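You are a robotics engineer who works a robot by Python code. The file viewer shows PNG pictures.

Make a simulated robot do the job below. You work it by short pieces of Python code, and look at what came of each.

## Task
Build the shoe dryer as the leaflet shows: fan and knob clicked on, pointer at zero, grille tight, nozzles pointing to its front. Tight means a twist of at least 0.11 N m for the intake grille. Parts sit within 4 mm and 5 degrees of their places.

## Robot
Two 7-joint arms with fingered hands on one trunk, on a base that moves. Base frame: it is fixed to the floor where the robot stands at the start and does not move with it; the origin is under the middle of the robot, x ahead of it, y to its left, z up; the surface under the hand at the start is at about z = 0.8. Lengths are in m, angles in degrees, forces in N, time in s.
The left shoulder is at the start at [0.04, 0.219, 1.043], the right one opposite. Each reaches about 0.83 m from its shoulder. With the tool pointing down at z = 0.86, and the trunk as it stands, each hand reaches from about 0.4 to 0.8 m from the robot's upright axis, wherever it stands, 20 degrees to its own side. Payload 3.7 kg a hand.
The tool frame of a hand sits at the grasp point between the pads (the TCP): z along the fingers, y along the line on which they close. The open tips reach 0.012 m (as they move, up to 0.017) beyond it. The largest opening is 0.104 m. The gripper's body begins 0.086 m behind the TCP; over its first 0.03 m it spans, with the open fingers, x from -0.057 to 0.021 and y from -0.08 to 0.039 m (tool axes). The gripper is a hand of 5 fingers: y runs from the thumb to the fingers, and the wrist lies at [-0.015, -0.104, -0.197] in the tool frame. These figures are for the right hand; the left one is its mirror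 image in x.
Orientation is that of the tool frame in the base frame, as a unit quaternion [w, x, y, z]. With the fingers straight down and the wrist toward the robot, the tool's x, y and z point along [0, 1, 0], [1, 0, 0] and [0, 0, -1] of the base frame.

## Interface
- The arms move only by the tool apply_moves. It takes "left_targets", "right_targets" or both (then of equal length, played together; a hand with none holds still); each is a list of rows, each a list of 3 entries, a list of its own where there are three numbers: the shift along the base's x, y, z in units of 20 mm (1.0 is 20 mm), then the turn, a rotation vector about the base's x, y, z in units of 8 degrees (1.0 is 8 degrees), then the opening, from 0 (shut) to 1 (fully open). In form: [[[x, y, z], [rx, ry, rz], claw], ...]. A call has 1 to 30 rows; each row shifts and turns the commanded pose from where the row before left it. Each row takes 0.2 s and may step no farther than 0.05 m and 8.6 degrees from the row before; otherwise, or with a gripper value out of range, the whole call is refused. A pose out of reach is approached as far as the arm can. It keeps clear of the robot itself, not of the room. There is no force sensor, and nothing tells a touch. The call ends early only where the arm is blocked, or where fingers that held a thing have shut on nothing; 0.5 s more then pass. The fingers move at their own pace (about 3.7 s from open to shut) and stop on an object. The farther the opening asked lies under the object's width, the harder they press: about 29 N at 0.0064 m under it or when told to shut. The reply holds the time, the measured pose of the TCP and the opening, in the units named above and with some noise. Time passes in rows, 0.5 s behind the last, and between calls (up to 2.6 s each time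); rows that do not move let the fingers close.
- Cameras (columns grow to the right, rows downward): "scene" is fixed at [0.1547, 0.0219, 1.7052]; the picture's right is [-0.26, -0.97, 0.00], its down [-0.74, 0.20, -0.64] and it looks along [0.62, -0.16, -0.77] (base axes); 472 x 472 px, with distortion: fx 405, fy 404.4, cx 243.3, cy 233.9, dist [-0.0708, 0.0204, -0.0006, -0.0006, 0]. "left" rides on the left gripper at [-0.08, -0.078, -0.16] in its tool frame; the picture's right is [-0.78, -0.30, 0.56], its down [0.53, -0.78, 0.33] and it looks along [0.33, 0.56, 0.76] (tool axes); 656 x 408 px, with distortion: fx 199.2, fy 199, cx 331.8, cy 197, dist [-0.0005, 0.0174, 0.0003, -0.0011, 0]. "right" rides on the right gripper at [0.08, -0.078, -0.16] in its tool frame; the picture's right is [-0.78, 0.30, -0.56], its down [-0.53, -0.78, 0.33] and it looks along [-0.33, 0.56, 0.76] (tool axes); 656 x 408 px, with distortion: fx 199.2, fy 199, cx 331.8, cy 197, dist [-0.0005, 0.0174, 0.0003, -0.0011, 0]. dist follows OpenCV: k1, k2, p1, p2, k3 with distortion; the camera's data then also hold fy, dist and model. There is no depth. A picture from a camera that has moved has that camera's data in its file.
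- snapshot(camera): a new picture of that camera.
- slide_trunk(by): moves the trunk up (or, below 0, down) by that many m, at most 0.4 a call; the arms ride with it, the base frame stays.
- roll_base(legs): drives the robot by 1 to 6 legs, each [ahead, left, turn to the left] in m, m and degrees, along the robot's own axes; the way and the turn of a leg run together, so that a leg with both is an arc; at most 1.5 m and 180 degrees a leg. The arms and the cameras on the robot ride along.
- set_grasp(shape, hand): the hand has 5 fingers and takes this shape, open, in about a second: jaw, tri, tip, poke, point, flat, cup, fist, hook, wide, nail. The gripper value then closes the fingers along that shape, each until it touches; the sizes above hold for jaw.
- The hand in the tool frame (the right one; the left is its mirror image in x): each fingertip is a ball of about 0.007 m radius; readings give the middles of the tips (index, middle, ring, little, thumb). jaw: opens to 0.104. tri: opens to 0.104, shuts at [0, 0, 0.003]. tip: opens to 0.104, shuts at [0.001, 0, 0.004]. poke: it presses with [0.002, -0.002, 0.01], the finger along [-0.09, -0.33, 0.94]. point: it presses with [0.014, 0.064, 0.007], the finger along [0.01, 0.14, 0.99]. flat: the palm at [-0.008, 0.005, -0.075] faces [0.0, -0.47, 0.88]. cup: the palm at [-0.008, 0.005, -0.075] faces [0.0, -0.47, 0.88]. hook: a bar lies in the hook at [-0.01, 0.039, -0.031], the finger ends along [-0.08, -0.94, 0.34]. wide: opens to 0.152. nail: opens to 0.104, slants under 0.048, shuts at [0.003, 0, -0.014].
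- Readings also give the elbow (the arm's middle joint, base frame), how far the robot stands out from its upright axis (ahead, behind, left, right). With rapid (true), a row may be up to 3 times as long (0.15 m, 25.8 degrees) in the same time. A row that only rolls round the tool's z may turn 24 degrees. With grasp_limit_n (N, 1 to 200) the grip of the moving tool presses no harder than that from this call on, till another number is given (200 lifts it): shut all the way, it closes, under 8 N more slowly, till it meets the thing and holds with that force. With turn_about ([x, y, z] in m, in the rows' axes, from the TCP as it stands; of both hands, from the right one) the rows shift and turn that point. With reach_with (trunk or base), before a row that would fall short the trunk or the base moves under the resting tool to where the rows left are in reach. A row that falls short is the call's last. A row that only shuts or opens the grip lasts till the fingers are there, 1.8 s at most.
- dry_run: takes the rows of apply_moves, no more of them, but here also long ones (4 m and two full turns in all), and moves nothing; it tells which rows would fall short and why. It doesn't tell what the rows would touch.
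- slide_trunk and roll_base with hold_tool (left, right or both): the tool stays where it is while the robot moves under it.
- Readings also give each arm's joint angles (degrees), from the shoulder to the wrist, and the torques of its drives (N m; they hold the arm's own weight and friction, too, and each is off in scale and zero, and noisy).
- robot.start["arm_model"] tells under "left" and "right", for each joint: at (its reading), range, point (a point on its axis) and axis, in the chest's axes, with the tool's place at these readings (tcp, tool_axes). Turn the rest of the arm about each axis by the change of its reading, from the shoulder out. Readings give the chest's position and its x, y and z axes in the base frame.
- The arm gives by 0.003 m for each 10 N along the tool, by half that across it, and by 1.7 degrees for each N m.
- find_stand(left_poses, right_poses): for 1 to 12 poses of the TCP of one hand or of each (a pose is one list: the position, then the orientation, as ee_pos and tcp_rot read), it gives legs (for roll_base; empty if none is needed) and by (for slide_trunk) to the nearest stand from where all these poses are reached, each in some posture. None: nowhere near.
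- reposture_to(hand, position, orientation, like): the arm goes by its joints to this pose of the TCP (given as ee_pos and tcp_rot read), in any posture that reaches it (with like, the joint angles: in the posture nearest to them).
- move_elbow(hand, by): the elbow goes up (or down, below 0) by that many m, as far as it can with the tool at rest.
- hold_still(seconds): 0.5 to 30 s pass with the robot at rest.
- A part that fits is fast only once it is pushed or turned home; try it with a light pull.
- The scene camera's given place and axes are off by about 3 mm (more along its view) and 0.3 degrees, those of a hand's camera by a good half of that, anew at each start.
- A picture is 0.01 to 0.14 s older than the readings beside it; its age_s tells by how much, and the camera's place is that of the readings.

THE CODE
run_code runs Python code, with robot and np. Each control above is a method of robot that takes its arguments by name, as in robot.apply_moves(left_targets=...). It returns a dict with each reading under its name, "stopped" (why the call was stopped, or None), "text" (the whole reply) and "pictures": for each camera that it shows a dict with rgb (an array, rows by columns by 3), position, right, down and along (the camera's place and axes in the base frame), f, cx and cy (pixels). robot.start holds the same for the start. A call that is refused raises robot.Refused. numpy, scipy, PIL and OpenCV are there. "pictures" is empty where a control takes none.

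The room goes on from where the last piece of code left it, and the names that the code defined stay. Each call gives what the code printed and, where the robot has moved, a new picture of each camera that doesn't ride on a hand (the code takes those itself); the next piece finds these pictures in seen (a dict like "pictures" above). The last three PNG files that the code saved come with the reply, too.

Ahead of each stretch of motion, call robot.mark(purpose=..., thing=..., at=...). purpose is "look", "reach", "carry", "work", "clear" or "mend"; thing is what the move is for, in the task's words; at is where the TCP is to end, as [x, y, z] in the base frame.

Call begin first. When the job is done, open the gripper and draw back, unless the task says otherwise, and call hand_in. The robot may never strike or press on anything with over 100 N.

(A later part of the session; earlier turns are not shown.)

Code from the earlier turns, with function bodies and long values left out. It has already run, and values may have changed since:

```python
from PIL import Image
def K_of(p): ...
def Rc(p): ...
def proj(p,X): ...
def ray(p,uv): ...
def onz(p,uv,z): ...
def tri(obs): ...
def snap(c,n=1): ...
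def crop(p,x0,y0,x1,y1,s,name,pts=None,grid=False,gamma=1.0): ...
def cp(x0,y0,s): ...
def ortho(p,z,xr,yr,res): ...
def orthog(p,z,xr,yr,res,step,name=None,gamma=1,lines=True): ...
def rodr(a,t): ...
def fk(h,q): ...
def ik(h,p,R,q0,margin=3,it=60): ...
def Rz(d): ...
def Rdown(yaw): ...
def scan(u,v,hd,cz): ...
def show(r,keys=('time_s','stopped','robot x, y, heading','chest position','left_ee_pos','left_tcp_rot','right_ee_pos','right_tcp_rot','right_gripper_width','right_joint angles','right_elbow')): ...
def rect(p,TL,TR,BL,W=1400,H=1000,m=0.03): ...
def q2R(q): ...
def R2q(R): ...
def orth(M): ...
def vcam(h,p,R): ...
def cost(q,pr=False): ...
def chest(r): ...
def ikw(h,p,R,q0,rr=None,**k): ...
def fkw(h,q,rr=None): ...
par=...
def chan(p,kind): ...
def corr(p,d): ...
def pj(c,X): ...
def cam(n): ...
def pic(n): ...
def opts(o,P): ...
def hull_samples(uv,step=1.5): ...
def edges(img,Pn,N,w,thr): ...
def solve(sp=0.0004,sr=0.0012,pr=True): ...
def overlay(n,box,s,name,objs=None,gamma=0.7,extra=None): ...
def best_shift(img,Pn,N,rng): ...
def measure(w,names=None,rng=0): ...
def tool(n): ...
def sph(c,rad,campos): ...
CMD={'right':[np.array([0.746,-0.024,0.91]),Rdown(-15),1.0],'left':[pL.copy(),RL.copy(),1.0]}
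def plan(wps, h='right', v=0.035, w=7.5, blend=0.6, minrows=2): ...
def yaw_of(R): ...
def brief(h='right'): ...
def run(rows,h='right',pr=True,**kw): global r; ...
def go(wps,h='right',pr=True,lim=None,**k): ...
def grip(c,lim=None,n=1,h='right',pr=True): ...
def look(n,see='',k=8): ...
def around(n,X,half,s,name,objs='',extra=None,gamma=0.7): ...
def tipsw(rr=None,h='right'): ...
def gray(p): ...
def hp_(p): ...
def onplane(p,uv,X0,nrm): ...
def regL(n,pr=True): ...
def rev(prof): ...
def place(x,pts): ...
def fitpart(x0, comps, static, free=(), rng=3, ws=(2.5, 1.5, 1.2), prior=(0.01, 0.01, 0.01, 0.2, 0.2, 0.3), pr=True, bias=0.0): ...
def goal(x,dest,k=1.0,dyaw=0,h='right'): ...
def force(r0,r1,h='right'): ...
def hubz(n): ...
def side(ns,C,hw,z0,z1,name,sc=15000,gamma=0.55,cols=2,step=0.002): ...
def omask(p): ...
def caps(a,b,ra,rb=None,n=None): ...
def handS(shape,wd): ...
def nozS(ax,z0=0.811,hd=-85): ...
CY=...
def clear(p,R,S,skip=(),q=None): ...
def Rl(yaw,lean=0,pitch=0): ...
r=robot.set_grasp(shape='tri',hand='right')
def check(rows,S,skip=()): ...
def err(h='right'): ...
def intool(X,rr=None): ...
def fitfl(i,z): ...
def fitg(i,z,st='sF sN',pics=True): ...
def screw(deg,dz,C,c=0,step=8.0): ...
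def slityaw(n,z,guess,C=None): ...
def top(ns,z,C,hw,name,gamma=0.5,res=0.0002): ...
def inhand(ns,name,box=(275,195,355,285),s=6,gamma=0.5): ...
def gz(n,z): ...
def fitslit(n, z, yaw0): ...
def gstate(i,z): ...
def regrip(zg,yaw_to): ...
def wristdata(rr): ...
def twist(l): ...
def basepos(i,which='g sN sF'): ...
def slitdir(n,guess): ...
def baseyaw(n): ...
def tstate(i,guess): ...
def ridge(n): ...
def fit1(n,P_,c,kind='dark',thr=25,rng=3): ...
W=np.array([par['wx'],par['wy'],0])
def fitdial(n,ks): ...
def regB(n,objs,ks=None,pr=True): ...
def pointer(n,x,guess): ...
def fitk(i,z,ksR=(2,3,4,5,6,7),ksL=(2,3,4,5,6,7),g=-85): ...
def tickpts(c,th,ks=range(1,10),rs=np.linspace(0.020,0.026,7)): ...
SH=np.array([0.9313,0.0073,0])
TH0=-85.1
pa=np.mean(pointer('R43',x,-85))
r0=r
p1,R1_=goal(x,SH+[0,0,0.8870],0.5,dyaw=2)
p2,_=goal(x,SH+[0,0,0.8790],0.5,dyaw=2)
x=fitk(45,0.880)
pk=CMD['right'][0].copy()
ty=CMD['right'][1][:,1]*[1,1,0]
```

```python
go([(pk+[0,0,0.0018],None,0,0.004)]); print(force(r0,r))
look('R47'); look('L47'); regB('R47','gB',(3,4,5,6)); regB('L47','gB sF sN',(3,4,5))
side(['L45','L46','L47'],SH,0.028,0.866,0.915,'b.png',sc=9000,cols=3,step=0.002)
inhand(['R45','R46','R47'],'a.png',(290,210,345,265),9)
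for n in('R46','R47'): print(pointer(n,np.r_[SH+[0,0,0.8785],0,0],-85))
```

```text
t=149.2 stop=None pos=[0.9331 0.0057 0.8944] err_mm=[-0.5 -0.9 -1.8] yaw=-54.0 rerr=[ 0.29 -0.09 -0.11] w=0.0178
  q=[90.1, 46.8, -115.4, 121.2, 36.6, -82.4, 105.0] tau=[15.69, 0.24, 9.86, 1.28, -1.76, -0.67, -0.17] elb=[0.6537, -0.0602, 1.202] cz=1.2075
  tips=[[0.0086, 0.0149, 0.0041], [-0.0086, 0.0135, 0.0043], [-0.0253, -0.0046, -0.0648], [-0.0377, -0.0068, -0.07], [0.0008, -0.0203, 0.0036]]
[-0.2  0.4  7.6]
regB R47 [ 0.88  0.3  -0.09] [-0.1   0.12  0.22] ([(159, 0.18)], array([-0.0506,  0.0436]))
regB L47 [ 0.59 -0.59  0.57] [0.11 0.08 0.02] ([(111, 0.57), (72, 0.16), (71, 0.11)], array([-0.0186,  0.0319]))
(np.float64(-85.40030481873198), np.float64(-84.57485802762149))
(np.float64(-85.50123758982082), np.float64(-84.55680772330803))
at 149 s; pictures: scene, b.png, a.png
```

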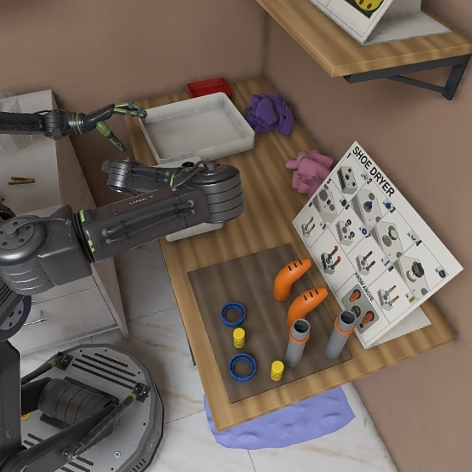

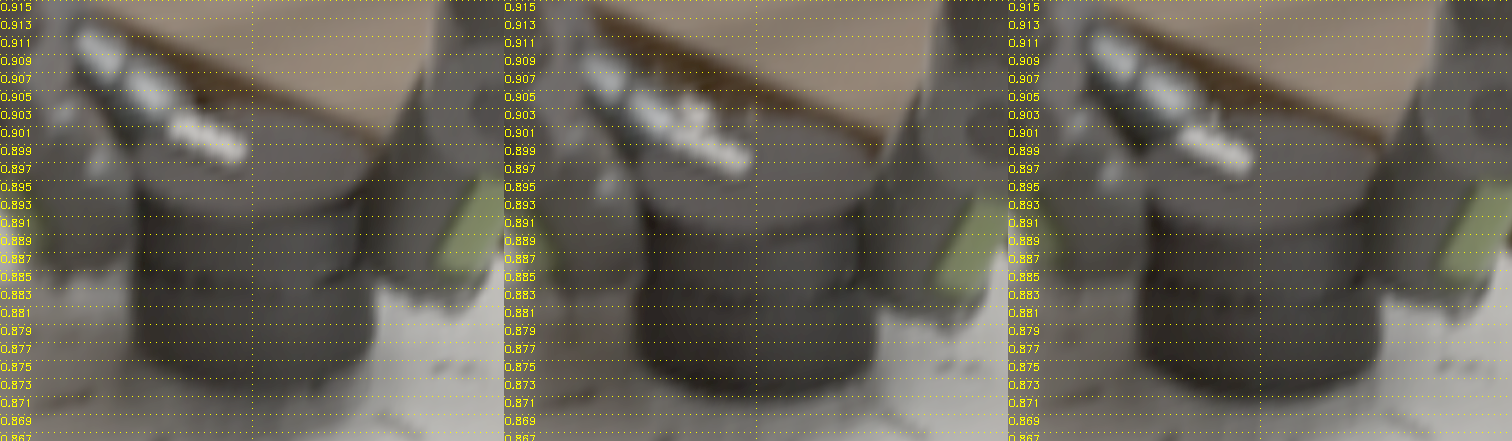

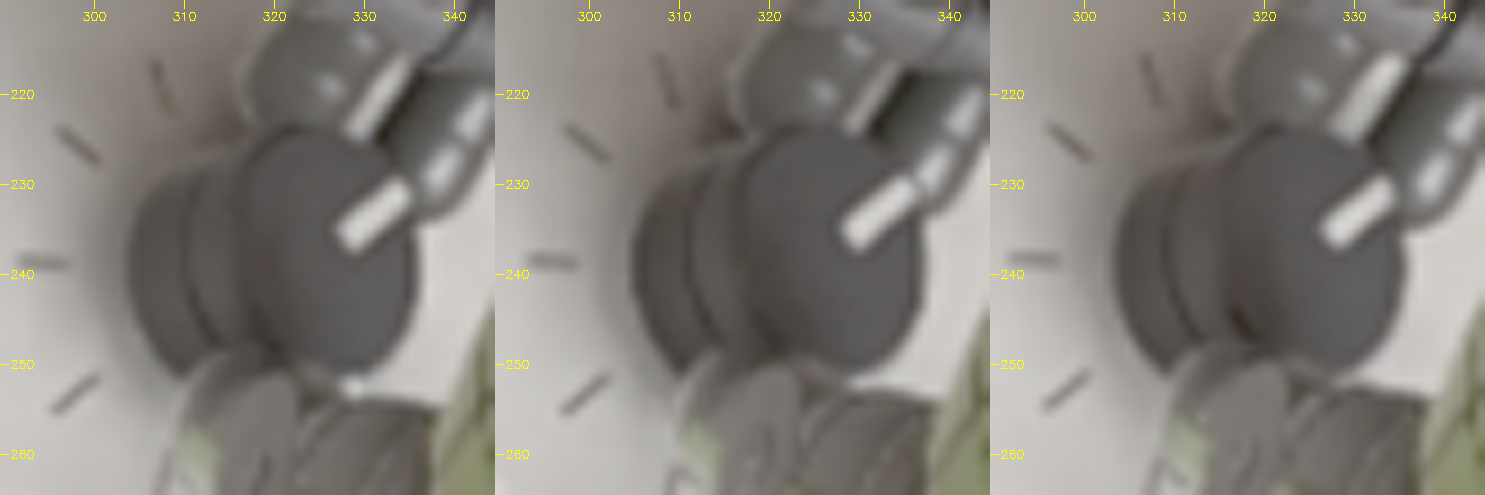

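```python
robot.mark(purpose='clear',thing='knob',at=(pk+[0,0,0.035]).tolist())
run([[[0,0,-0.09],[0,0,0],0],[[0,0,0],[0,0,0],0.36]],pr=False)
go([(pk+[0,0,0.035],None,0.76,0.015)])
look('R48'); regB('R48','gB',(2,3,4,5,6,7)); print(pointer('R48',np.r_[SH+[0,0,0.8785],0,0],-85))
Image.fromarray(np.hstack([orthog(pic('R48'),z,(SH[0]-.035,SH[0]+.035),(SH[1]-.035,SH[1]+.035),0.000125,0.01,gamma=0.7)[:555,:555] for z in(par['zb'],0.8965)])).save('a.png')
for k in('y1','y2','r1','r2'): CY[k]=(par[k+'x'],par[k+'y'])+CY[k][2:]
for k in('r1','r2'): print(k,[(y,)+clear([par[k+'x'],par[k+'y'],0.826],Rl(y),handS('tri',0.078),(k,'base','r1')) for y in range(-150,61,15)])
```

```text
t=152.6 stop=None pos=[0.9326 0.0053 0.93  ] err_mm=[-1.  -1.3  0.6] yaw=-53.9 rerr=[ 0.22 -0.23  0.01] w=0.0791
  q=[93.7, 48.3, -112.3, 123.5, 41.4, -84.9, 101.9] tau=[12.22, -0.48, 7.4, 0.94, -1.07, -0.36, -0.19] elb=[0.6487, -0.0624, 1.2117] cz=1.2071
  tips=[[0.0087, 0.0454, 0.0034], [-0.0093, 0.0466, 0.004], [-0.0251, -0.0072, -0.0545], [-0.0362, -0.0091, -0.0609], [-0.0003, -0.0479, 0.0031]]
regB R48 [ 0.42 -0.14  0.29] [-0.04  0.09  0.21] ([(180, 0.21)], array([-0.06  ,  0.0209]))
(np.float64(-83.67378757338814), np.float64(-84.59929131435706))
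r1 [(-150, 'y1', 9), (-135, 'y1', -2), (-120, 'y1', -2), (-105, 'y1', 4), (-90, 'y1', 5), (-75, 'y1', 8), (-60, 'y1', 17), (-45, 'y1', 23), (-30, 'y1', 12), (-15, 'y1', 1), (0, 'y1', -3), (15, 'y1', 1), (30, 'y1', 10), (45, 't1', 20), (60, 'y1', 32)]
r2 [(-150, 'y1', 7), (-135, 'y2', 9), (-120, 'y2', 7), (-105, 'y2', 6), (-90, 'y2', 9), (-75, 'y2', 6), (-60, 'y2', 1), (-45, 'y2', 6), (-30, 'y1', -2), (-15, 'y1', -7), (0, 'y1', -7), (15, 'y1', -5), (30, 'y1', -2), (45, 'y1', -12), (60, 't1', -10)]
at 153 s; pictures: scene, a.png
```

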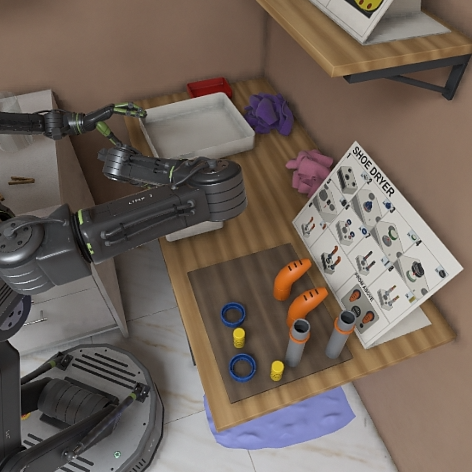

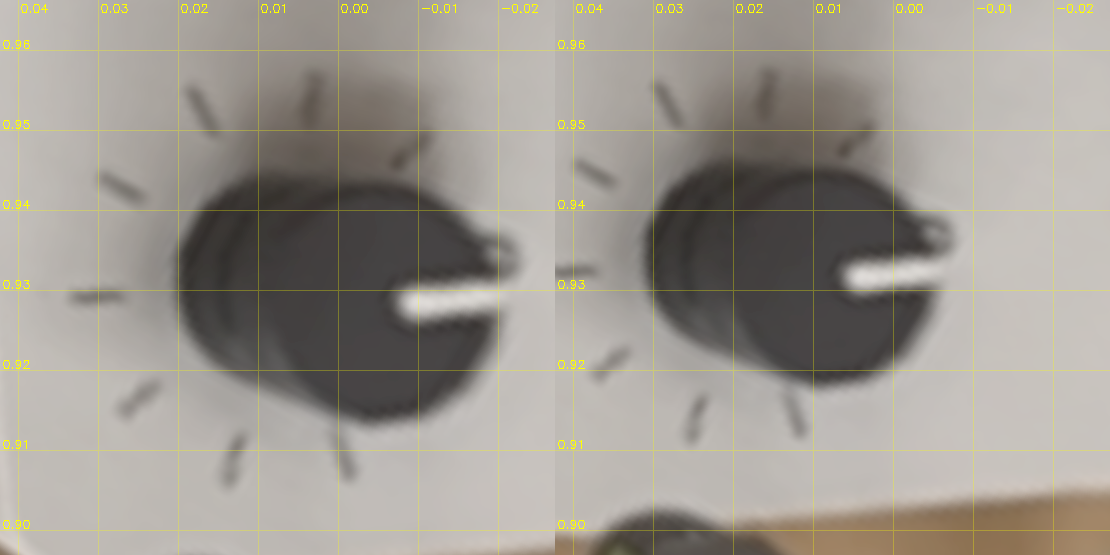

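```python
rP=rev([(0.0297,0),(0.0297,0.017)]); yP=rev([(0.0126,0),(0.0126,0.054)]); ZM=par['zm']
def locate(n,P_,c,kind,thr=8,rng=14,k=4):
    look(n,k=k); return fitpart(np.r_[c[:2],ZM,0,0],[(n,P_,kind,thr)],{},rng=rng,prior=(0.05,0.05,1e-4,1e-3,1e-3))
def pick(i,c,P_,kind,R,hz,claw,lim,skip,yoff=0,minclear=5):
    x=locate(f'R{i}a',P_,c,kind); around(f'R{i}a',x[:3]+[0,0,0.01],60,7,'a.png','',[place(x,P_)])
    if np.hypot(*(x[:2]-c[:2]))>0.005: print('moved!'); return None
    c=np.r_[0.5*(x[:2]+c[:2]),0]; pg=c+[0,0,ZM+hz]-R@np.array([0,yoff,0.0037])-0.5*err()
    rows=plan([(pg+[0,0,0.016],R,claw,0.012),(pg,R,claw,0.007)])
    if check(rows,handS('tri',claw*0.104),skip)<minclear: return None
    run(rows); x=locate(f'R{i}b',P_,c,kind); d=intool(x[:3]+[0,0,hz]); print('in tool',d); around(f'R{i}b',x[:3]+[0,0,0.01],60,7,'a.png','',[place(x,P_)])
    if np.abs(err()).max()>0.0025 or np.abs(d[:2]).max()>0.0035: print('not centred'); return None
    grip(0,lim=lim); return x
SF=np.array([par['fx'],par['fy'],0]); SN=np.array([par['nx'],par['ny'],0]); ZB=par['zb']
CY.pop('base'); CY.update(gB=(W[0],W[1],0.036,0.912),kB=(SH[0],SH[1],0.014,0.897),b1=(0.985,-0.033,0.11,0.877),b2=(1.06,-0.027,0.11,0.877))
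def fitr(i,C,z,stR,ksR=None):
    R_,L_=f'R{i}',f'L{i}'; look(R_); look(L_); regB(R_,stR,ksR); regB(L_,stR if 'gB' in stR else stR+' gB',(3,4,5,6,7) if C is SF else (4,5,6))
    x=fitpart(np.r_[C+[0,0,z],0,0],[(R_,rP,'blue',8),(L_,rP,'blue',8)],{},rng=4); print('offset mm',((x[:2]-C[:2])*1000).round(2))
    around(R_,C+[0,0,z],55,9,'b.png',stR,[place(x,rP)]); around(L_,C+[0,0,z],(55,35),10,'c.png',stR,[place(x,rP)]); return x
c=np.array([par['r1x'],par['r1y'],0]); Rr=Rl(-45)
robot.mark(purpose='reach',thing='first blue ring',at=(c+[0,0,0.8265]).tolist())
rows=plan([(c+[0.06,0.015,0.915],Rr,0.76),(c+[0,0,0.86],Rr,0.76,0.025)])
if check(rows,handS('tri',0.079),('r1',))>10:
    run(rows); x=pick(49,c,rP,'blue',Rr,0.0115,0.76,9,('r1',))
    if x is not None and r['right_gripper_width']>0.04:
        CY.pop('r1'); pg=CMD['right'][0].copy(); ph,Rh=goal(np.r_[x[:3]-err(),0,0],SF+[0,0,0.892],dyaw=30)
        robot.mark(purpose='carry',thing='first blue ring',at=(ph-[0,0,0.015]).tolist())
        rows=plan([(pg+[0.002,0,0.022],Rr,0,0.012),(pg+[0.1,0,0.115],Rl(-40),0),(ph+[-0.04,0,0.04],Rh,0),(ph,Rh,0,0.018)])
        if check(rows,handS('tri',0.06))>10: run(rows); x=fitr(50,SF,0.892,'gB sF')
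```

```text
clearance ('y1', 25) end ('y1', 25) rows 13 q [  87.  121. -123.  127.   41.  -29.   41.] 0.0001
t=155.8 stop=None pos=[ 0.6157 -0.0836  0.8593] err_mm=[-1.7 -3.  -0.7] yaw=-45.1 rerr=[ 0.19 -0.17 -0.08] w=0.0791
  q=[88.0, 121.3, -123.2, 126.5, 42.2, -29.2, 40.4] tau=[-0.69, 0.7, 6.83, 2.94, -0.34, 0.47, -0.15] elb=[0.3075, 0.1032, 1.2002] cz=1.2076
  tips=[[0.0087, 0.0454, 0.0034], [-0.0093, 0.0466, 0.004], [-0.0251, -0.0072, -0.0545], [-0.0362, -0.0091, -0.0609], [-0.0003, -0.0479, 0.0031]]
part [ 0.6173 -0.0811  0.8113] tilt [-0.  0.] [(168, 0.11)]
a.png R49a box (246, 182, 366, 302) 7
clearance ('y1', 25) end ('y1', 25) rows 6 q [  94.  119. -134.  123.   32.  -27.   47.] 0.0
t=157.2 stop=None pos=[ 0.615 -0.081  0.828] err_mm=[-3.2 -1.7  1.2] yaw=-45.1 rerr=[ 0.15 -0.06 -0.08] w=0.0791
  q=[94.3, 119.7, -133.3, 123.3, 34.0, -27.4, 45.3] tau=[-0.23, -0.74, 6.72, 3.1, -0.35, 0.54, -0.19] elb=[0.3104, 0.0952, 1.18] cz=1.2076
  tips=[[0.0087, 0.0454, 0.0034], [-0.0093, 0.0466, 0.004], [-0.0251, -0.0072, -0.0545], [-0.0362, -0.0091, -0.0609], [-0.0003, -0.0479, 0.0031]]
part [ 0.6173 -0.0805  0.8112] tilt [0. 0.] [(159, 0.1)]
in tool [0.0019 0.0013 0.0053]
a.png R49b box (262, 176, 382, 296) 7
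not centred
at 157 s; pictures: scene, a.png
```

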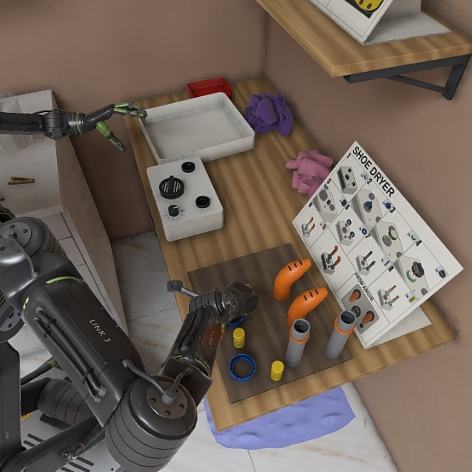

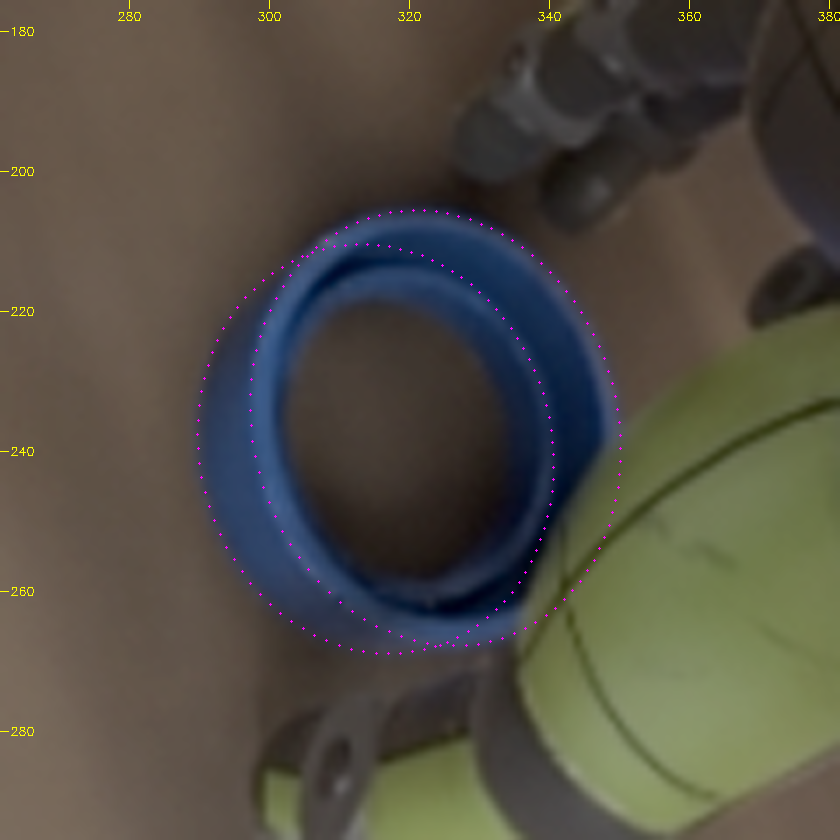

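```python
run([[[0.09,0.02,-0.05],[0,0,0],0],[[0,0,0],[0,0,0],0]],grasp_limit_n=9)
x=locate('R49c',rP,c,'blue')
if r['right_gripper_width']>0.04:
    CY.pop('r1'); pg=CMD['right'][0].copy(); ph,Rh=goal(np.r_[x[:3]-err(),0,0],SF+[0,0,0.892],dyaw=30)
    robot.mark(purpose='carry',thing='first blue ring',at=(ph-[0,0,0.015]).tolist())
    rows=plan([(pg+[0.002,0,0.022],Rr,0,0.012),(pg+[0.1,0,0.115],Rl(-40),0),(ph+[-0.04,0,0.04],Rh,0),(ph,Rh,0,0.018)])
    if check(rows,handS('tri',0.06))>10: run(rows); x=fitr(50,SF,0.892,'gB sF')
```

```text
t=158.1 stop=None pos=[ 0.6186 -0.081   0.8258] err_mm=[-1.4 -2.1 -0. ] yaw=-45.2 rerr=[ 0.19 -0.17 -0.18] w=0.0617
  q=[95.2, 119.4, -134.2, 123.2, 33.3, -27.8, 45.8] tau=[-0.26, -1.07, 6.74, 2.92, -0.35, 0.45, -0.17] elb=[0.3118, 0.0933, 1.1833] cz=1.2076
  tips=[[0.0085, 0.0348, 0.0041], [-0.0091, 0.0368, 0.0041], [-0.0251, -0.0072, -0.0545], [-0.0362, -0.0091, -0.0609], [0.0001, -0.0393, 0.0026]]
part [ 0.617  -0.0808  0.8113] tilt [-0.  0.] [(124, 0.12)]
clearance ('b1', 19) end ('b1', 19) rows 21 q [  90.   34. -110.   71.   79.  -36.   28.] 0.0
t=162.8 stop=None pos=[ 1.1056 -0.0644  0.9074] err_mm=[-0.2 -1.   0.9] yaw=-15.3 rerr=[ 0.23 -0.11 -0.27] w=0.0502
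  q=[87.4, 35.1, -105.4, 72.3, 76.2, -38.6, 27.7] tau=[17.9, 0.27, 8.2, 0.4, -0.41, 0.73, -0.14] elb=[0.7165, -0.0421, 1.1935] cz=1.2074
  tips=[[0.0099, 0.0298, 0.0049], [-0.0088, 0.0306, 0.004], [-0.0247, -0.0046, -0.0656], [-0.0367, -0.0047, -0.0707], [-0.0005, -0.0361, 0.0026]]
regB R50 [ 0.16  0.12 -0.23] [-0.05  0.01  0.04] ([(223, 0.1), (36, 0.21)], array([0., 0.]))
regB L50 [ 0.55 -0.6   0.37] [0.1  0.06 0.02] ([(134, 0.56), (29, 0.13)], array([-0.0139,  0.0415]))
part [ 1.1033 -0.0677  0.8916] tilt [-2.19  2.26] [(117, 0.1), (105, 0.2)]
offset mm [-1.04 -3.61]
b.png R50 box (262, 184, 372, 294) 9
c.png L50 box (346, 214, 456, 284) 10
at 163 s; pictures: scene, b.png, c.png
```

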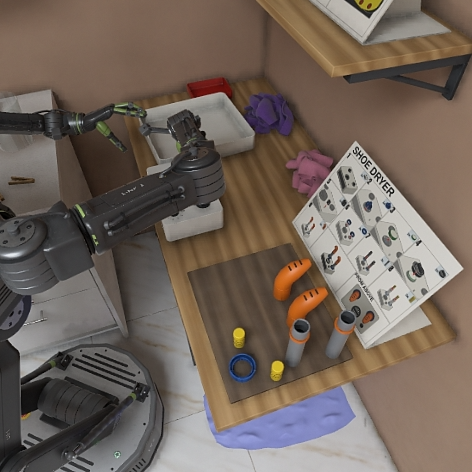

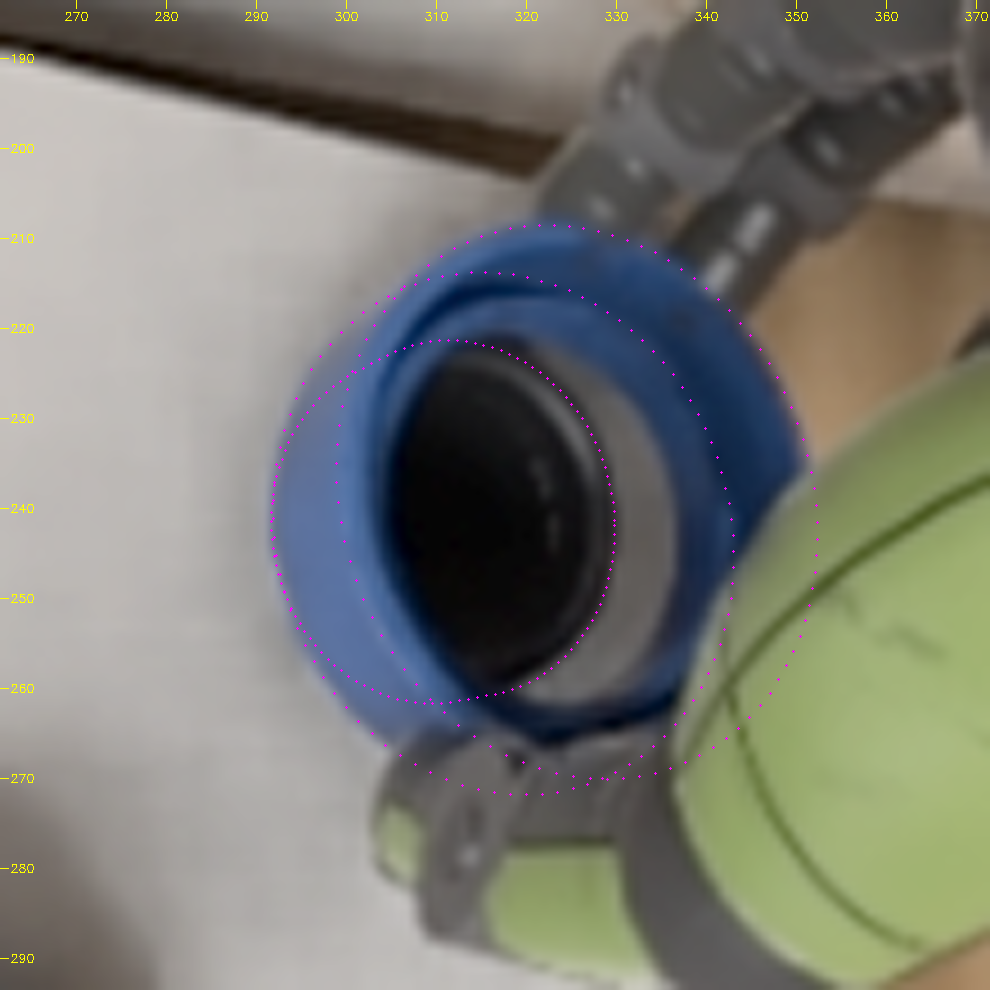

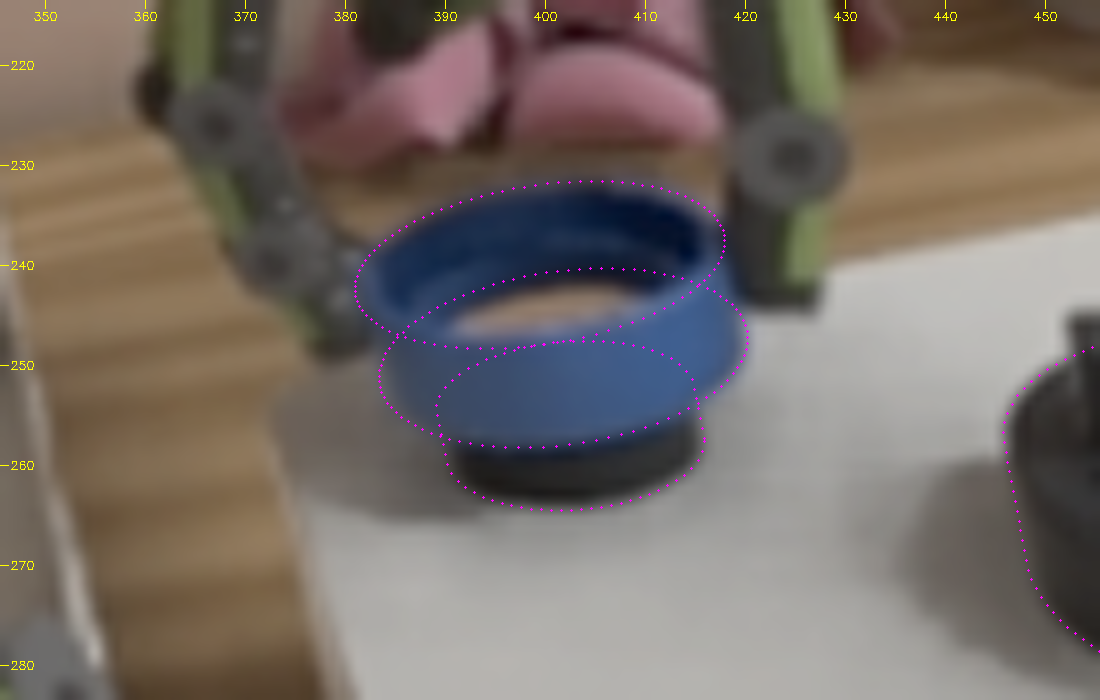

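```python
def seat_ring(i,C,x,st,ks=None):
    global r0
    p1,R1_=goal(x,C+[0,0,0.8878],0.7); go([(p1,R1_,0,0.003)],pr=False); x=fitr(i,C,0.8878,st,ks); r0=r
    if np.hypot(*(x[:2]-C[:2]))>0.0018: return x
    p1,R1_=goal(x,C+[0,0,0.8865],0); p2,_=goal(x,C+[0,0,ZB-0.001],0)
    go([(p1,R1_,0,0.002),(p2,R1_,0,0.003)]); print(force(r0,r)); return fitr(i+1,C,0.8775,'gB',ks)
x=seat_ring(51,SF,x,'gB sF')
```

```text
regB R51 [ 0.08 -0.37 -0.74] [-0.01 -0.04  0.03] ([(232, 0.1), (2, 0.97)], array([0., 0.]))
regB L51 [ 0.5  -0.65  0.3 ] [ 0.09  0.06 -0.  ] ([(131, 0.67), (36, 0.08)], array([-0.0113,  0.036 ]))
part [ 1.1034 -0.0644  0.8873] tilt [-0.43  0.09] [(115, 0.1), (108, 0.2)]
offset mm [-0.95 -0.3 ]
b.png R51 box (264, 185, 374, 295) 9
c.png L51 box (346, 217, 456, 287) 10
t=165.4 stop=None pos=[ 1.1063 -0.0618  0.8918] err_mm=[-1.1 -1.9  0.7] yaw=-15.1 rerr=[-0.03 -0.01 -0.11] w=0.0502
  q=[85.0, 35.4, -104.8, 71.8, 75.5, -35.6, 28.1] tau=[17.06, -0.01, 8.16, 0.16, -0.15, 0.71, -0.19] elb=[0.7163, -0.0448, 1.1787] cz=1.2074
  tips=[[0.0079, 0.03, 0.0032], [-0.0088, 0.0306, 0.004], [-0.0247, -0.0046, -0.0656], [-0.0367, -0.0047, -0.0707], [-0.0005, -0.0361, 0.0026]]
[-0.3  0.5 -0.4]
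regB R52 [ 0.87 -0.23 -1.04] [-0.04  0.02 -0.03] ([(224, 0.11)], array([0., 0.]))
regB L52 [ 0.48 -0.7   0.27] [0.13 0.07 0.04] ([(129, 0.54)], array([-0.011 ,  0.0458]))
part [ 1.1048 -0.0629  0.8775] tilt [0.63 0.36] [(115, 0.11), (95, 0.2)]
offset mm [0.4  1.13]
b.png R52 box (265, 187, 375, 297) 9
c.png L52 box (348, 223, 458, 293) 10
at 165 s; pictures: scene, b.png, c.png
```

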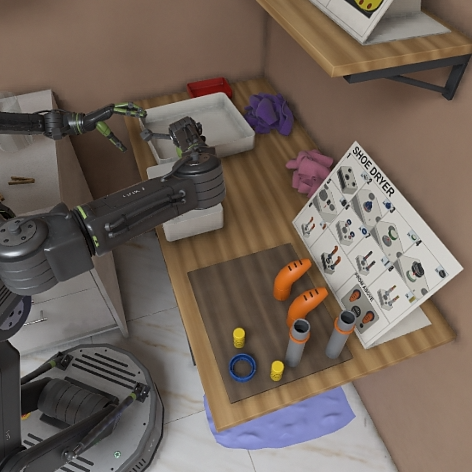

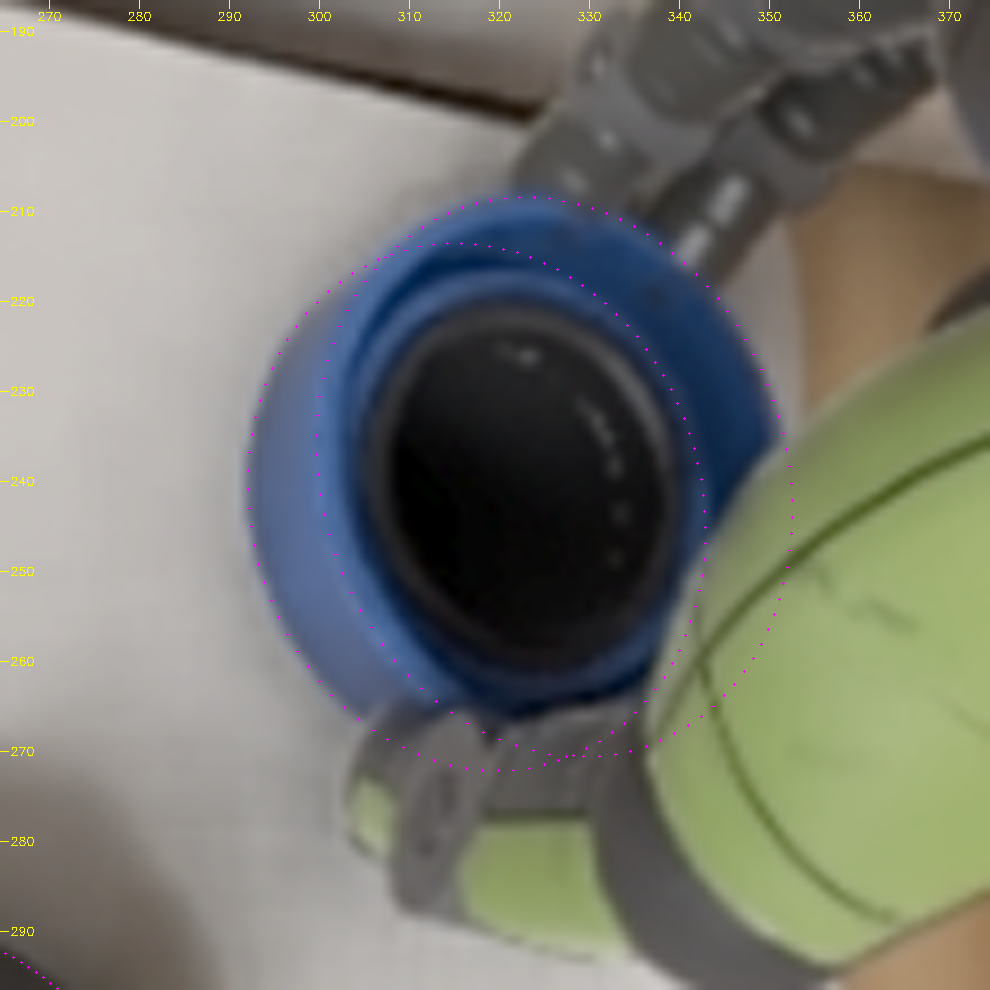

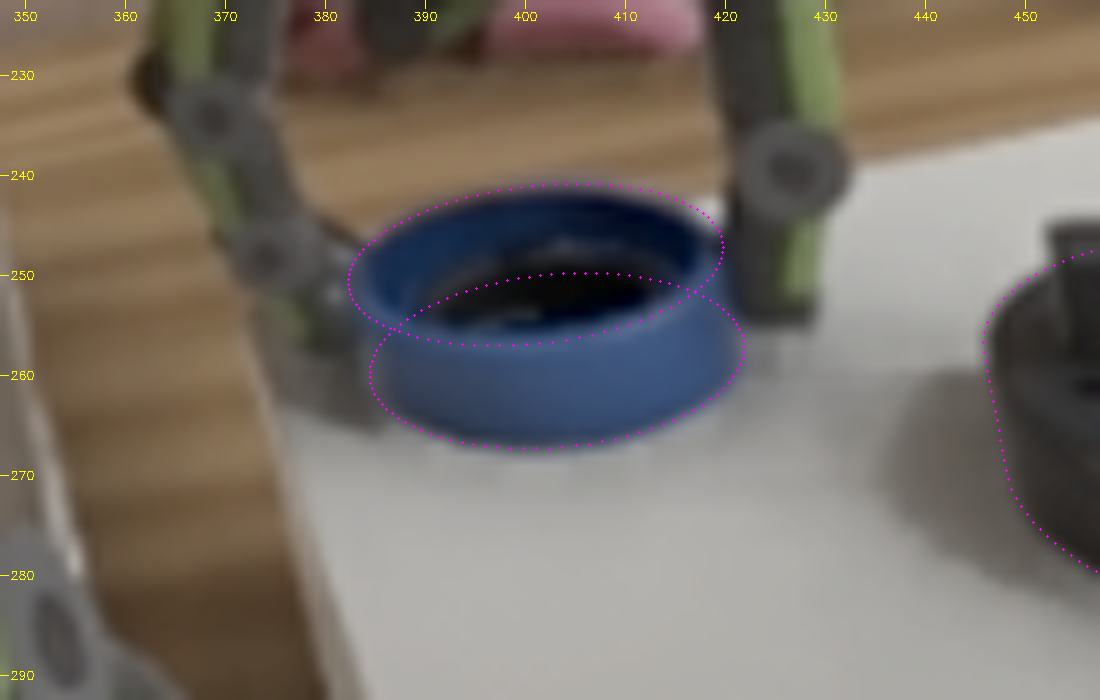

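```python
def press(dz,comp=0.3,v=0.003,lim=None):
    ty=CMD['right'][1][:,1]*[1,1,0]; go([(CMD['right'][0]+[0,0,-dz]-comp*dz*ty,None,0,v)],lim=lim); f=force(r0,r); print('force',f); return f
pk=CMD['right'][0].copy()
press(0.005,0.2); x=fitr(53,SF,0.8765,'gB')
robot.mark(purpose='clear',thing='first blue ring',at=(pk+[0,0,0.035]).tolist())
run([[[0,0,0.15],[0,0,0],0],[[0,0,0],[0,0,0],0.71]],pr=False)
go([(pk+[0,0,0.04],None,0.71,0.018)],pr=False); x=fitr(54,SF,0.8765,'gB'); CY['rF']=(SF[0],SF[1],0.03,0.894)
c=np.array([par['r2x'],par['r2y'],0])
for ln in(-8,0,8):
    for pt in(-4,0): print(ln,pt,[(y,)+clear(c+[0,0,0.8265],Rl(y,ln,pt),handS('tri',0.074),('r2',)) for y in range(-150,-39,10)])
```

```text
t=166.4 stop=None pos=[ 1.1075 -0.0614  0.8908] err_mm=[ 1.1 -1.8  4.7] yaw=-15.2 rerr=[ 0.02 -0.26 -0.21] w=0.0502
  q=[84.7, 35.4, -104.7, 71.7, 75.4, -35.4, 28.0] tau=[13.13, -0.39, 5.42, 0.94, -0.09, 0.0, -0.17] elb=[0.7162, -0.0401, 1.1783] cz=1.2081
  tips=[[0.0079, 0.03, 0.0032], [-0.0088, 0.0306, 0.004], [-0.0247, -0.0046, -0.0656], [-0.0367, -0.0047, -0.0707], [-0.0005, -0.0361, 0.0026]]
force [-0.3  1.2 -7.2]
regB R53 [ 0.99 -0.1   0.13] [ 0.02  0.07 -0.04] ([(219, 0.11)], array([0., 0.]))
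regB L53 [ 0.46 -0.73  0.26] [0.13 0.08 0.04] ([(130, 0.54)], array([-0.0085,  0.045 ]))
part [ 1.1046 -0.0633  0.8771] tilt [ 0.59 -0.01] [(115, 0.1), (93, 0.2)]
offset mm [0.27 0.76]
b.png R53 box (265, 187, 375, 297) 9
c.png L53 box (348, 223, 458, 293) 10
regB R54 [0.96 0.33 0.25] [-0.02  0.1  -0.08] ([(253, 0.1)], array([0., 0.]))
regB L54 [ 0.46 -0.72  0.25] [0.13 0.07 0.04] ([(131, 0.54)], array([-0.0094,  0.0431]))
part [ 1.1044 -0.0632  0.8774] tilt [0.51 0.08] [(158, 0.1), (100, 0.2)]
offset mm [0.03 0.82]
b.png R54 box (249, 193, 359, 303) 9
c.png L54 box (348, 223, 458, 293) 10
-8 -4 [(-150, 'y1', 12), (-140, 'y2', 16), (-130, 'y2', 12), (-120, 'y2', 11), (-110, 'y2', 11), (-100, 'y2', 8), (-90, 'y2', 9), (-80, 'y2', 13), (-70, 'y2', 4), (-60, 'y2', -1), (-50, 'y2', -2), (-40, 'y2', 3)]
-8 0 [(-150, 'y1', 13), (-140, 'y2', 15), (-130, 'y2', 10), (-120, 'y2', 8), (-110, 'y2', 9), (-100, 'y2', 6), (-90, 'y2', 7), (-80, 'y2', 10), (-70, 'y2', 2), (-60, 'y2', -2), (-50, 'y2', -2), (-40, 'y2', 4)]
0 -4 [(-150, 'y1', 7), (-140, 'y2', 13), (-130, 'y2', 10), (-120, 'y2', 10), (-110, 'y2', 10), (-100, 'y2', 9), (-90, 'y2', 12), (-80, 'y2', 12), (-70, 'y2', 6), (-60, 'y2', 3), (-50, 'y2', 4), (-40, 'y1', 6)]
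0 0 [(-150, 'y1', 7), (-140, 'y2', 12), (-130, 'y2', 8), (-120, 'y2', 8), (-110, 'y2', 8), (-100, 'y2', 7), (-90, 'y2', 10), (-80, 'y2', 10), (-70, 'y2', 4), (-60, 'y2', 1), (-50, 'y2', 4), (-40, 'y1', 5)]
8 -4 [(-150, 'y1', 1), (-140, 'y1', 9), (-130, 'y2', 9), (-120, 'y2', 11), (-110, 'y2', 10), (-100, 'y2', 11), (-90, 'y2', 13), (-80, 'y2', 14), (-70, 'y2', 9), (-60, 'y2', 8), (-50, 'y1', 8), (-40, 'y1', 2)]
8 0 [(-150, 'y1', 2), (-140, 'y2', 9), (-130, 'y2', 7), (-120, 'y2', 9), (-110, 'y2', 8), (-100, 'y2', 9), (-90, 'y2', 13), (-80, 'y2', 11), (-70, 'y2', 7), (-60, 'y2', 6), (-50, 'y1', 8), (-40, 'y1', 1)]
at 169 s; pictures: scene, b.png, c.png
```

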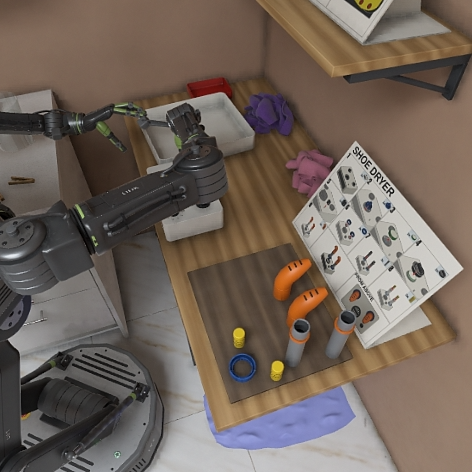

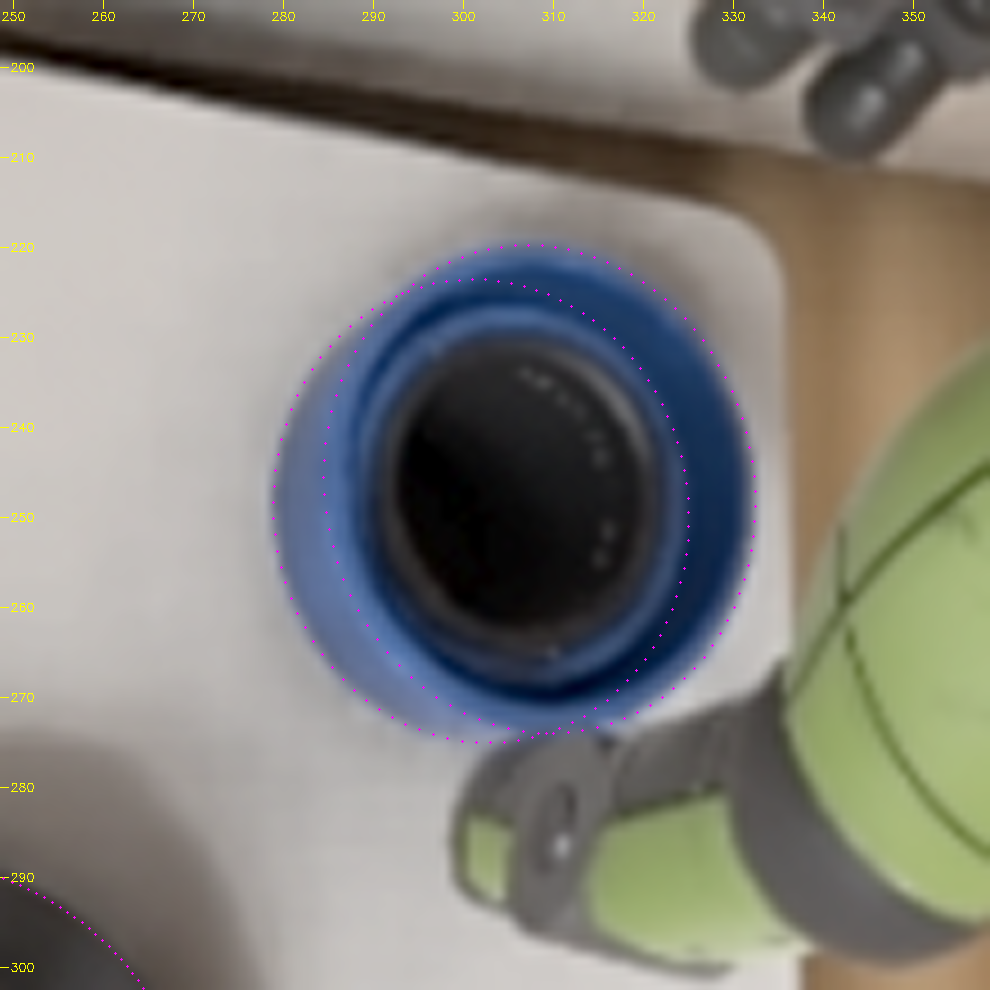

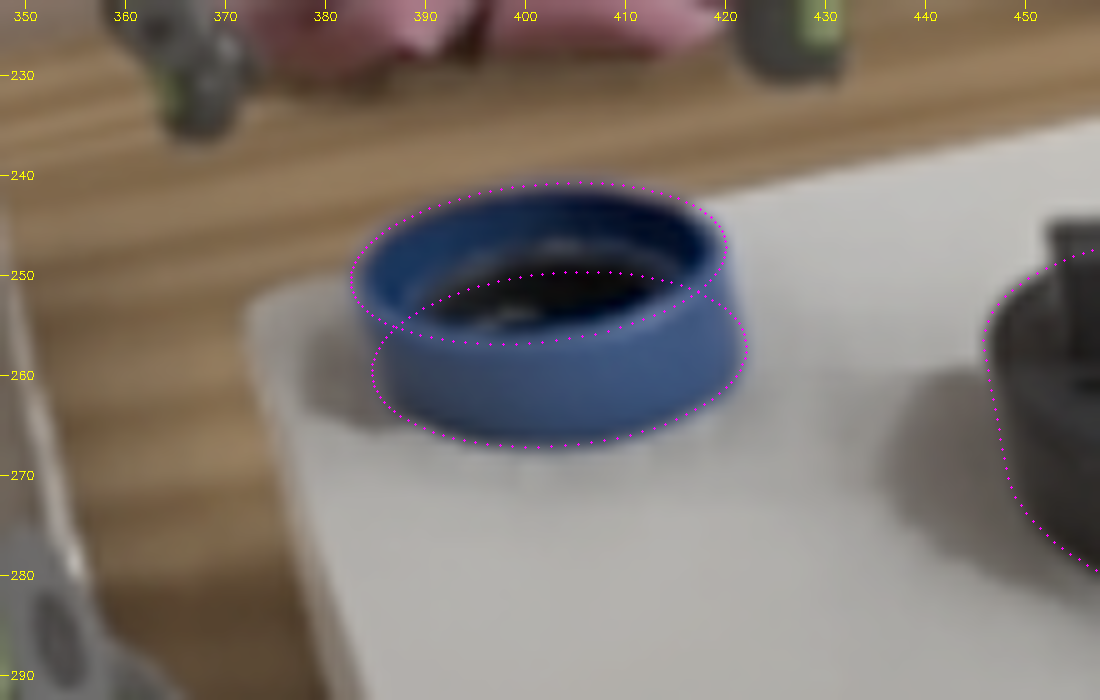

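```python
par['gz0']=0.8768
def pick(i,c,P_,kind,R,hz,claw,lim,skip,yoff=0,minclear=5,thr=8):
    x=locate(f'R{i}a',P_,c,kind,thr); around(f'R{i}a',x[:3]+[0,0,hz],60,7,'a.png','',[place(x,P_)])
    if np.hypot(*(x[:2]-c[:2]))>0.005: print('moved!'); return None
    c=np.r_[0.5*(x[:2]+c[:2]),0]; pg=c+[0,0,ZM+hz]-R@np.array([0,yoff,0.0037]); e=0.7*err()*[1,1,0]
    if check(plan([(pg+[0,0,0.016],R,claw,0.012),(pg,R,claw,0.007)]),handS('tri',claw*0.104),skip)<minclear: return None
    go([(pg-e+[0,0,0.016],R,claw,0.012),(pg-e,R,claw,0.007)])
    x=locate(f'R{i}b',P_,c,kind,thr,5); d=intool(x[:3]+[0,0,hz]); print('in tool',d); around(f'R{i}b',x[:3]+[0,0,hz],60,7,'a.png','',[place(x,P_)])
    if err()[2]>0.003 or np.abs(d[:2]-[0,yoff]).max()>0.003: print('not centred'); return None
    grip(0,lim=lim); return x
Rr=Rl(-86,4,-2)
robot.mark(purpose='reach',thing='second blue ring',at=(c+[0,0,0.8265]).tolist())
rows=plan([([0.95,-0.07,0.95],Rl(-30),0.71),(c+[0.09,0.008,0.925],Rr,0.71),(c+[0.006,0.006,0.895],Rr,0.71,0.028),(c+[0.002,0.003,0.856],Rr,0.71,0.018)])
d=robot.dry_run(right_targets=rows+[[[0,0,-1.5],[0,0,0],0.71]]); print(d['text'])
if check(rows,handS('tri',0.074),('r2',))>9 and d['text'].startswith('every'):
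    run(rows); x=pick(55,c,rP,'blue',Rr,0.0118,0.71,9,('r2',),yoff=-0.001)
```

```text
right hand would fall short: row 14, 15, 16 (row 14: joint 4 at its end (1 is at the shoulder); short by 0.008 m and 1.0 degrees; another posture of the arm reaches the last pose; with reach_with the robot looks for a place from which the rows are in reach)
right fingertips at the last pose, as now bent (base frame): [[0.497, -0.111, 0.824], [0.479, -0.113, 0.825], [0.463, -0.06, 0.884], [0.452, -0.06, 0.891], [0.481, -0.023, 0.822]]
clearance ('gB', 15) end ('y2', 18) rows 23 q [  88.  139. -130.  133.   14.  -47.   81.] 0.0
at 169 s; pictures: scene
```

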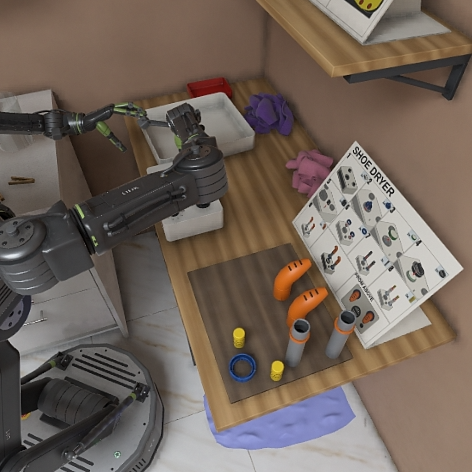

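```python
rows=plan([([0.97,-0.08,0.955],Rl(-25),0.71),([0.66,-0.105,0.91],Rl(-58,2,-1),0.71),(c+[0.012,0.003,0.892],Rr,0.71,0.028),(c+[0.002,0.003,0.856],Rr,0.71,0.018)])
d=robot.dry_run(right_targets=rows+[[[0,0,-1.5],[0,0,0],0.71]]); print(d['text'])
if check(rows,handS('tri',0.074),('r2',))>9 and d['text'].startswith('every'):
    run(rows); x=pick(55,c,rP,'blue',Rr,0.0118,0.71,9,('r2',),yoff=-0.001)
```

```text
every row is in reach
right fingertips at the last pose, as now bent (base frame): [[0.497, -0.111, 0.824], [0.479, -0.113, 0.825], [0.463, -0.06, 0.884], [0.453, -0.06, 0.89], [0.482, -0.023, 0.822]]
clearance ('y2', 18) end ('y2', 18) rows 23 q [  90.  140. -130.  133.   15.  -48.   77.] 0.0
t=174.8 stop=None pos=[ 0.485  -0.068   0.8568] err_mm=[-0.8 -2.   0.8] yaw=-85.7 rerr=[ 0.2  -0.25  0.17] w=0.0765
  q=[80.4, 134.6, -127.2, 133.1, 10.8, -45.8, 89.6] tau=[-3.59, 0.96, 5.75, 2.79, -0.68, -0.21, -0.15] elb=[0.2786, 0.1743, 1.2315] cz=1.2068
  tips=[[0.0089, 0.0442, 0.0042], [-0.0091, 0.0452, 0.0048], [-0.025, -0.0071, -0.0555], [-0.0356, -0.0077, -0.0621], [-0.0001, -0.0449, 0.0024]]
part [ 0.4828 -0.0692  0.8113] tilt [-0.  0.] [(155, 0.1)]
a.png R55a box (250, 182, 370, 302) 7
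clearance ('y2', 14) end ('y2', 14) rows 6 q [  86.  132. -135.  129.    5.  -46.   92.] 0.0
t=176.3 stop=None pos=[ 0.4832 -0.0699  0.8287] err_mm=[-1.  -1.3  1.9] yaw=-85.7 rerr=[ 0.2  -0.25  0.17] w=0.0765
  q=[85.4, 132.6, -134.2, 129.1, 6.1, -45.2, 91.8] tau=[-4.26, 0.95, 5.74, 2.93, -0.79, -0.1, -0.2] elb=[0.2794, 0.1652, 1.2103] cz=1.2068
  tips=[[0.0089, 0.0442, 0.0042], [-0.0091, 0.0452, 0.0048], [-0.025, -0.0071, -0.0555], [-0.0356, -0.0077, -0.0621], [-0.0001, -0.0449, 0.0024]]
part [ 0.4832 -0.0683  0.8112] tilt [ 0. -0.] [(143, 0.1)]
in tool [ 0.0005 -0.0018  0.0056]
a.png R55b box (263, 178, 383, 298) 7
t=178.6 stop=None pos=[ 0.4834 -0.07    0.8285] err_mm=[-0.8 -1.4  1.7] yaw=-85.7 rerr=[ 0.2  -0.25  0.17] w=0.0517
  q=[85.5, 132.6, -134.3, 129.1, 6.1, -45.3, 91.8] tau=[-3.92, 0.56, 5.85, 3.05, -0.65, -0.13, -0.19] elb=[0.2799, 0.1635, 1.211] cz=1.2068
  tips=[[0.0085, 0.0306, 0.0041], [-0.0092, 0.0317, 0.0039], [-0.0247, -0.0066, -0.0601], [-0.0357, -0.0087, -0.066], [-0.0002, -0.0363, 0.0029]]
at 179 s; pictures: scene, a.png
```

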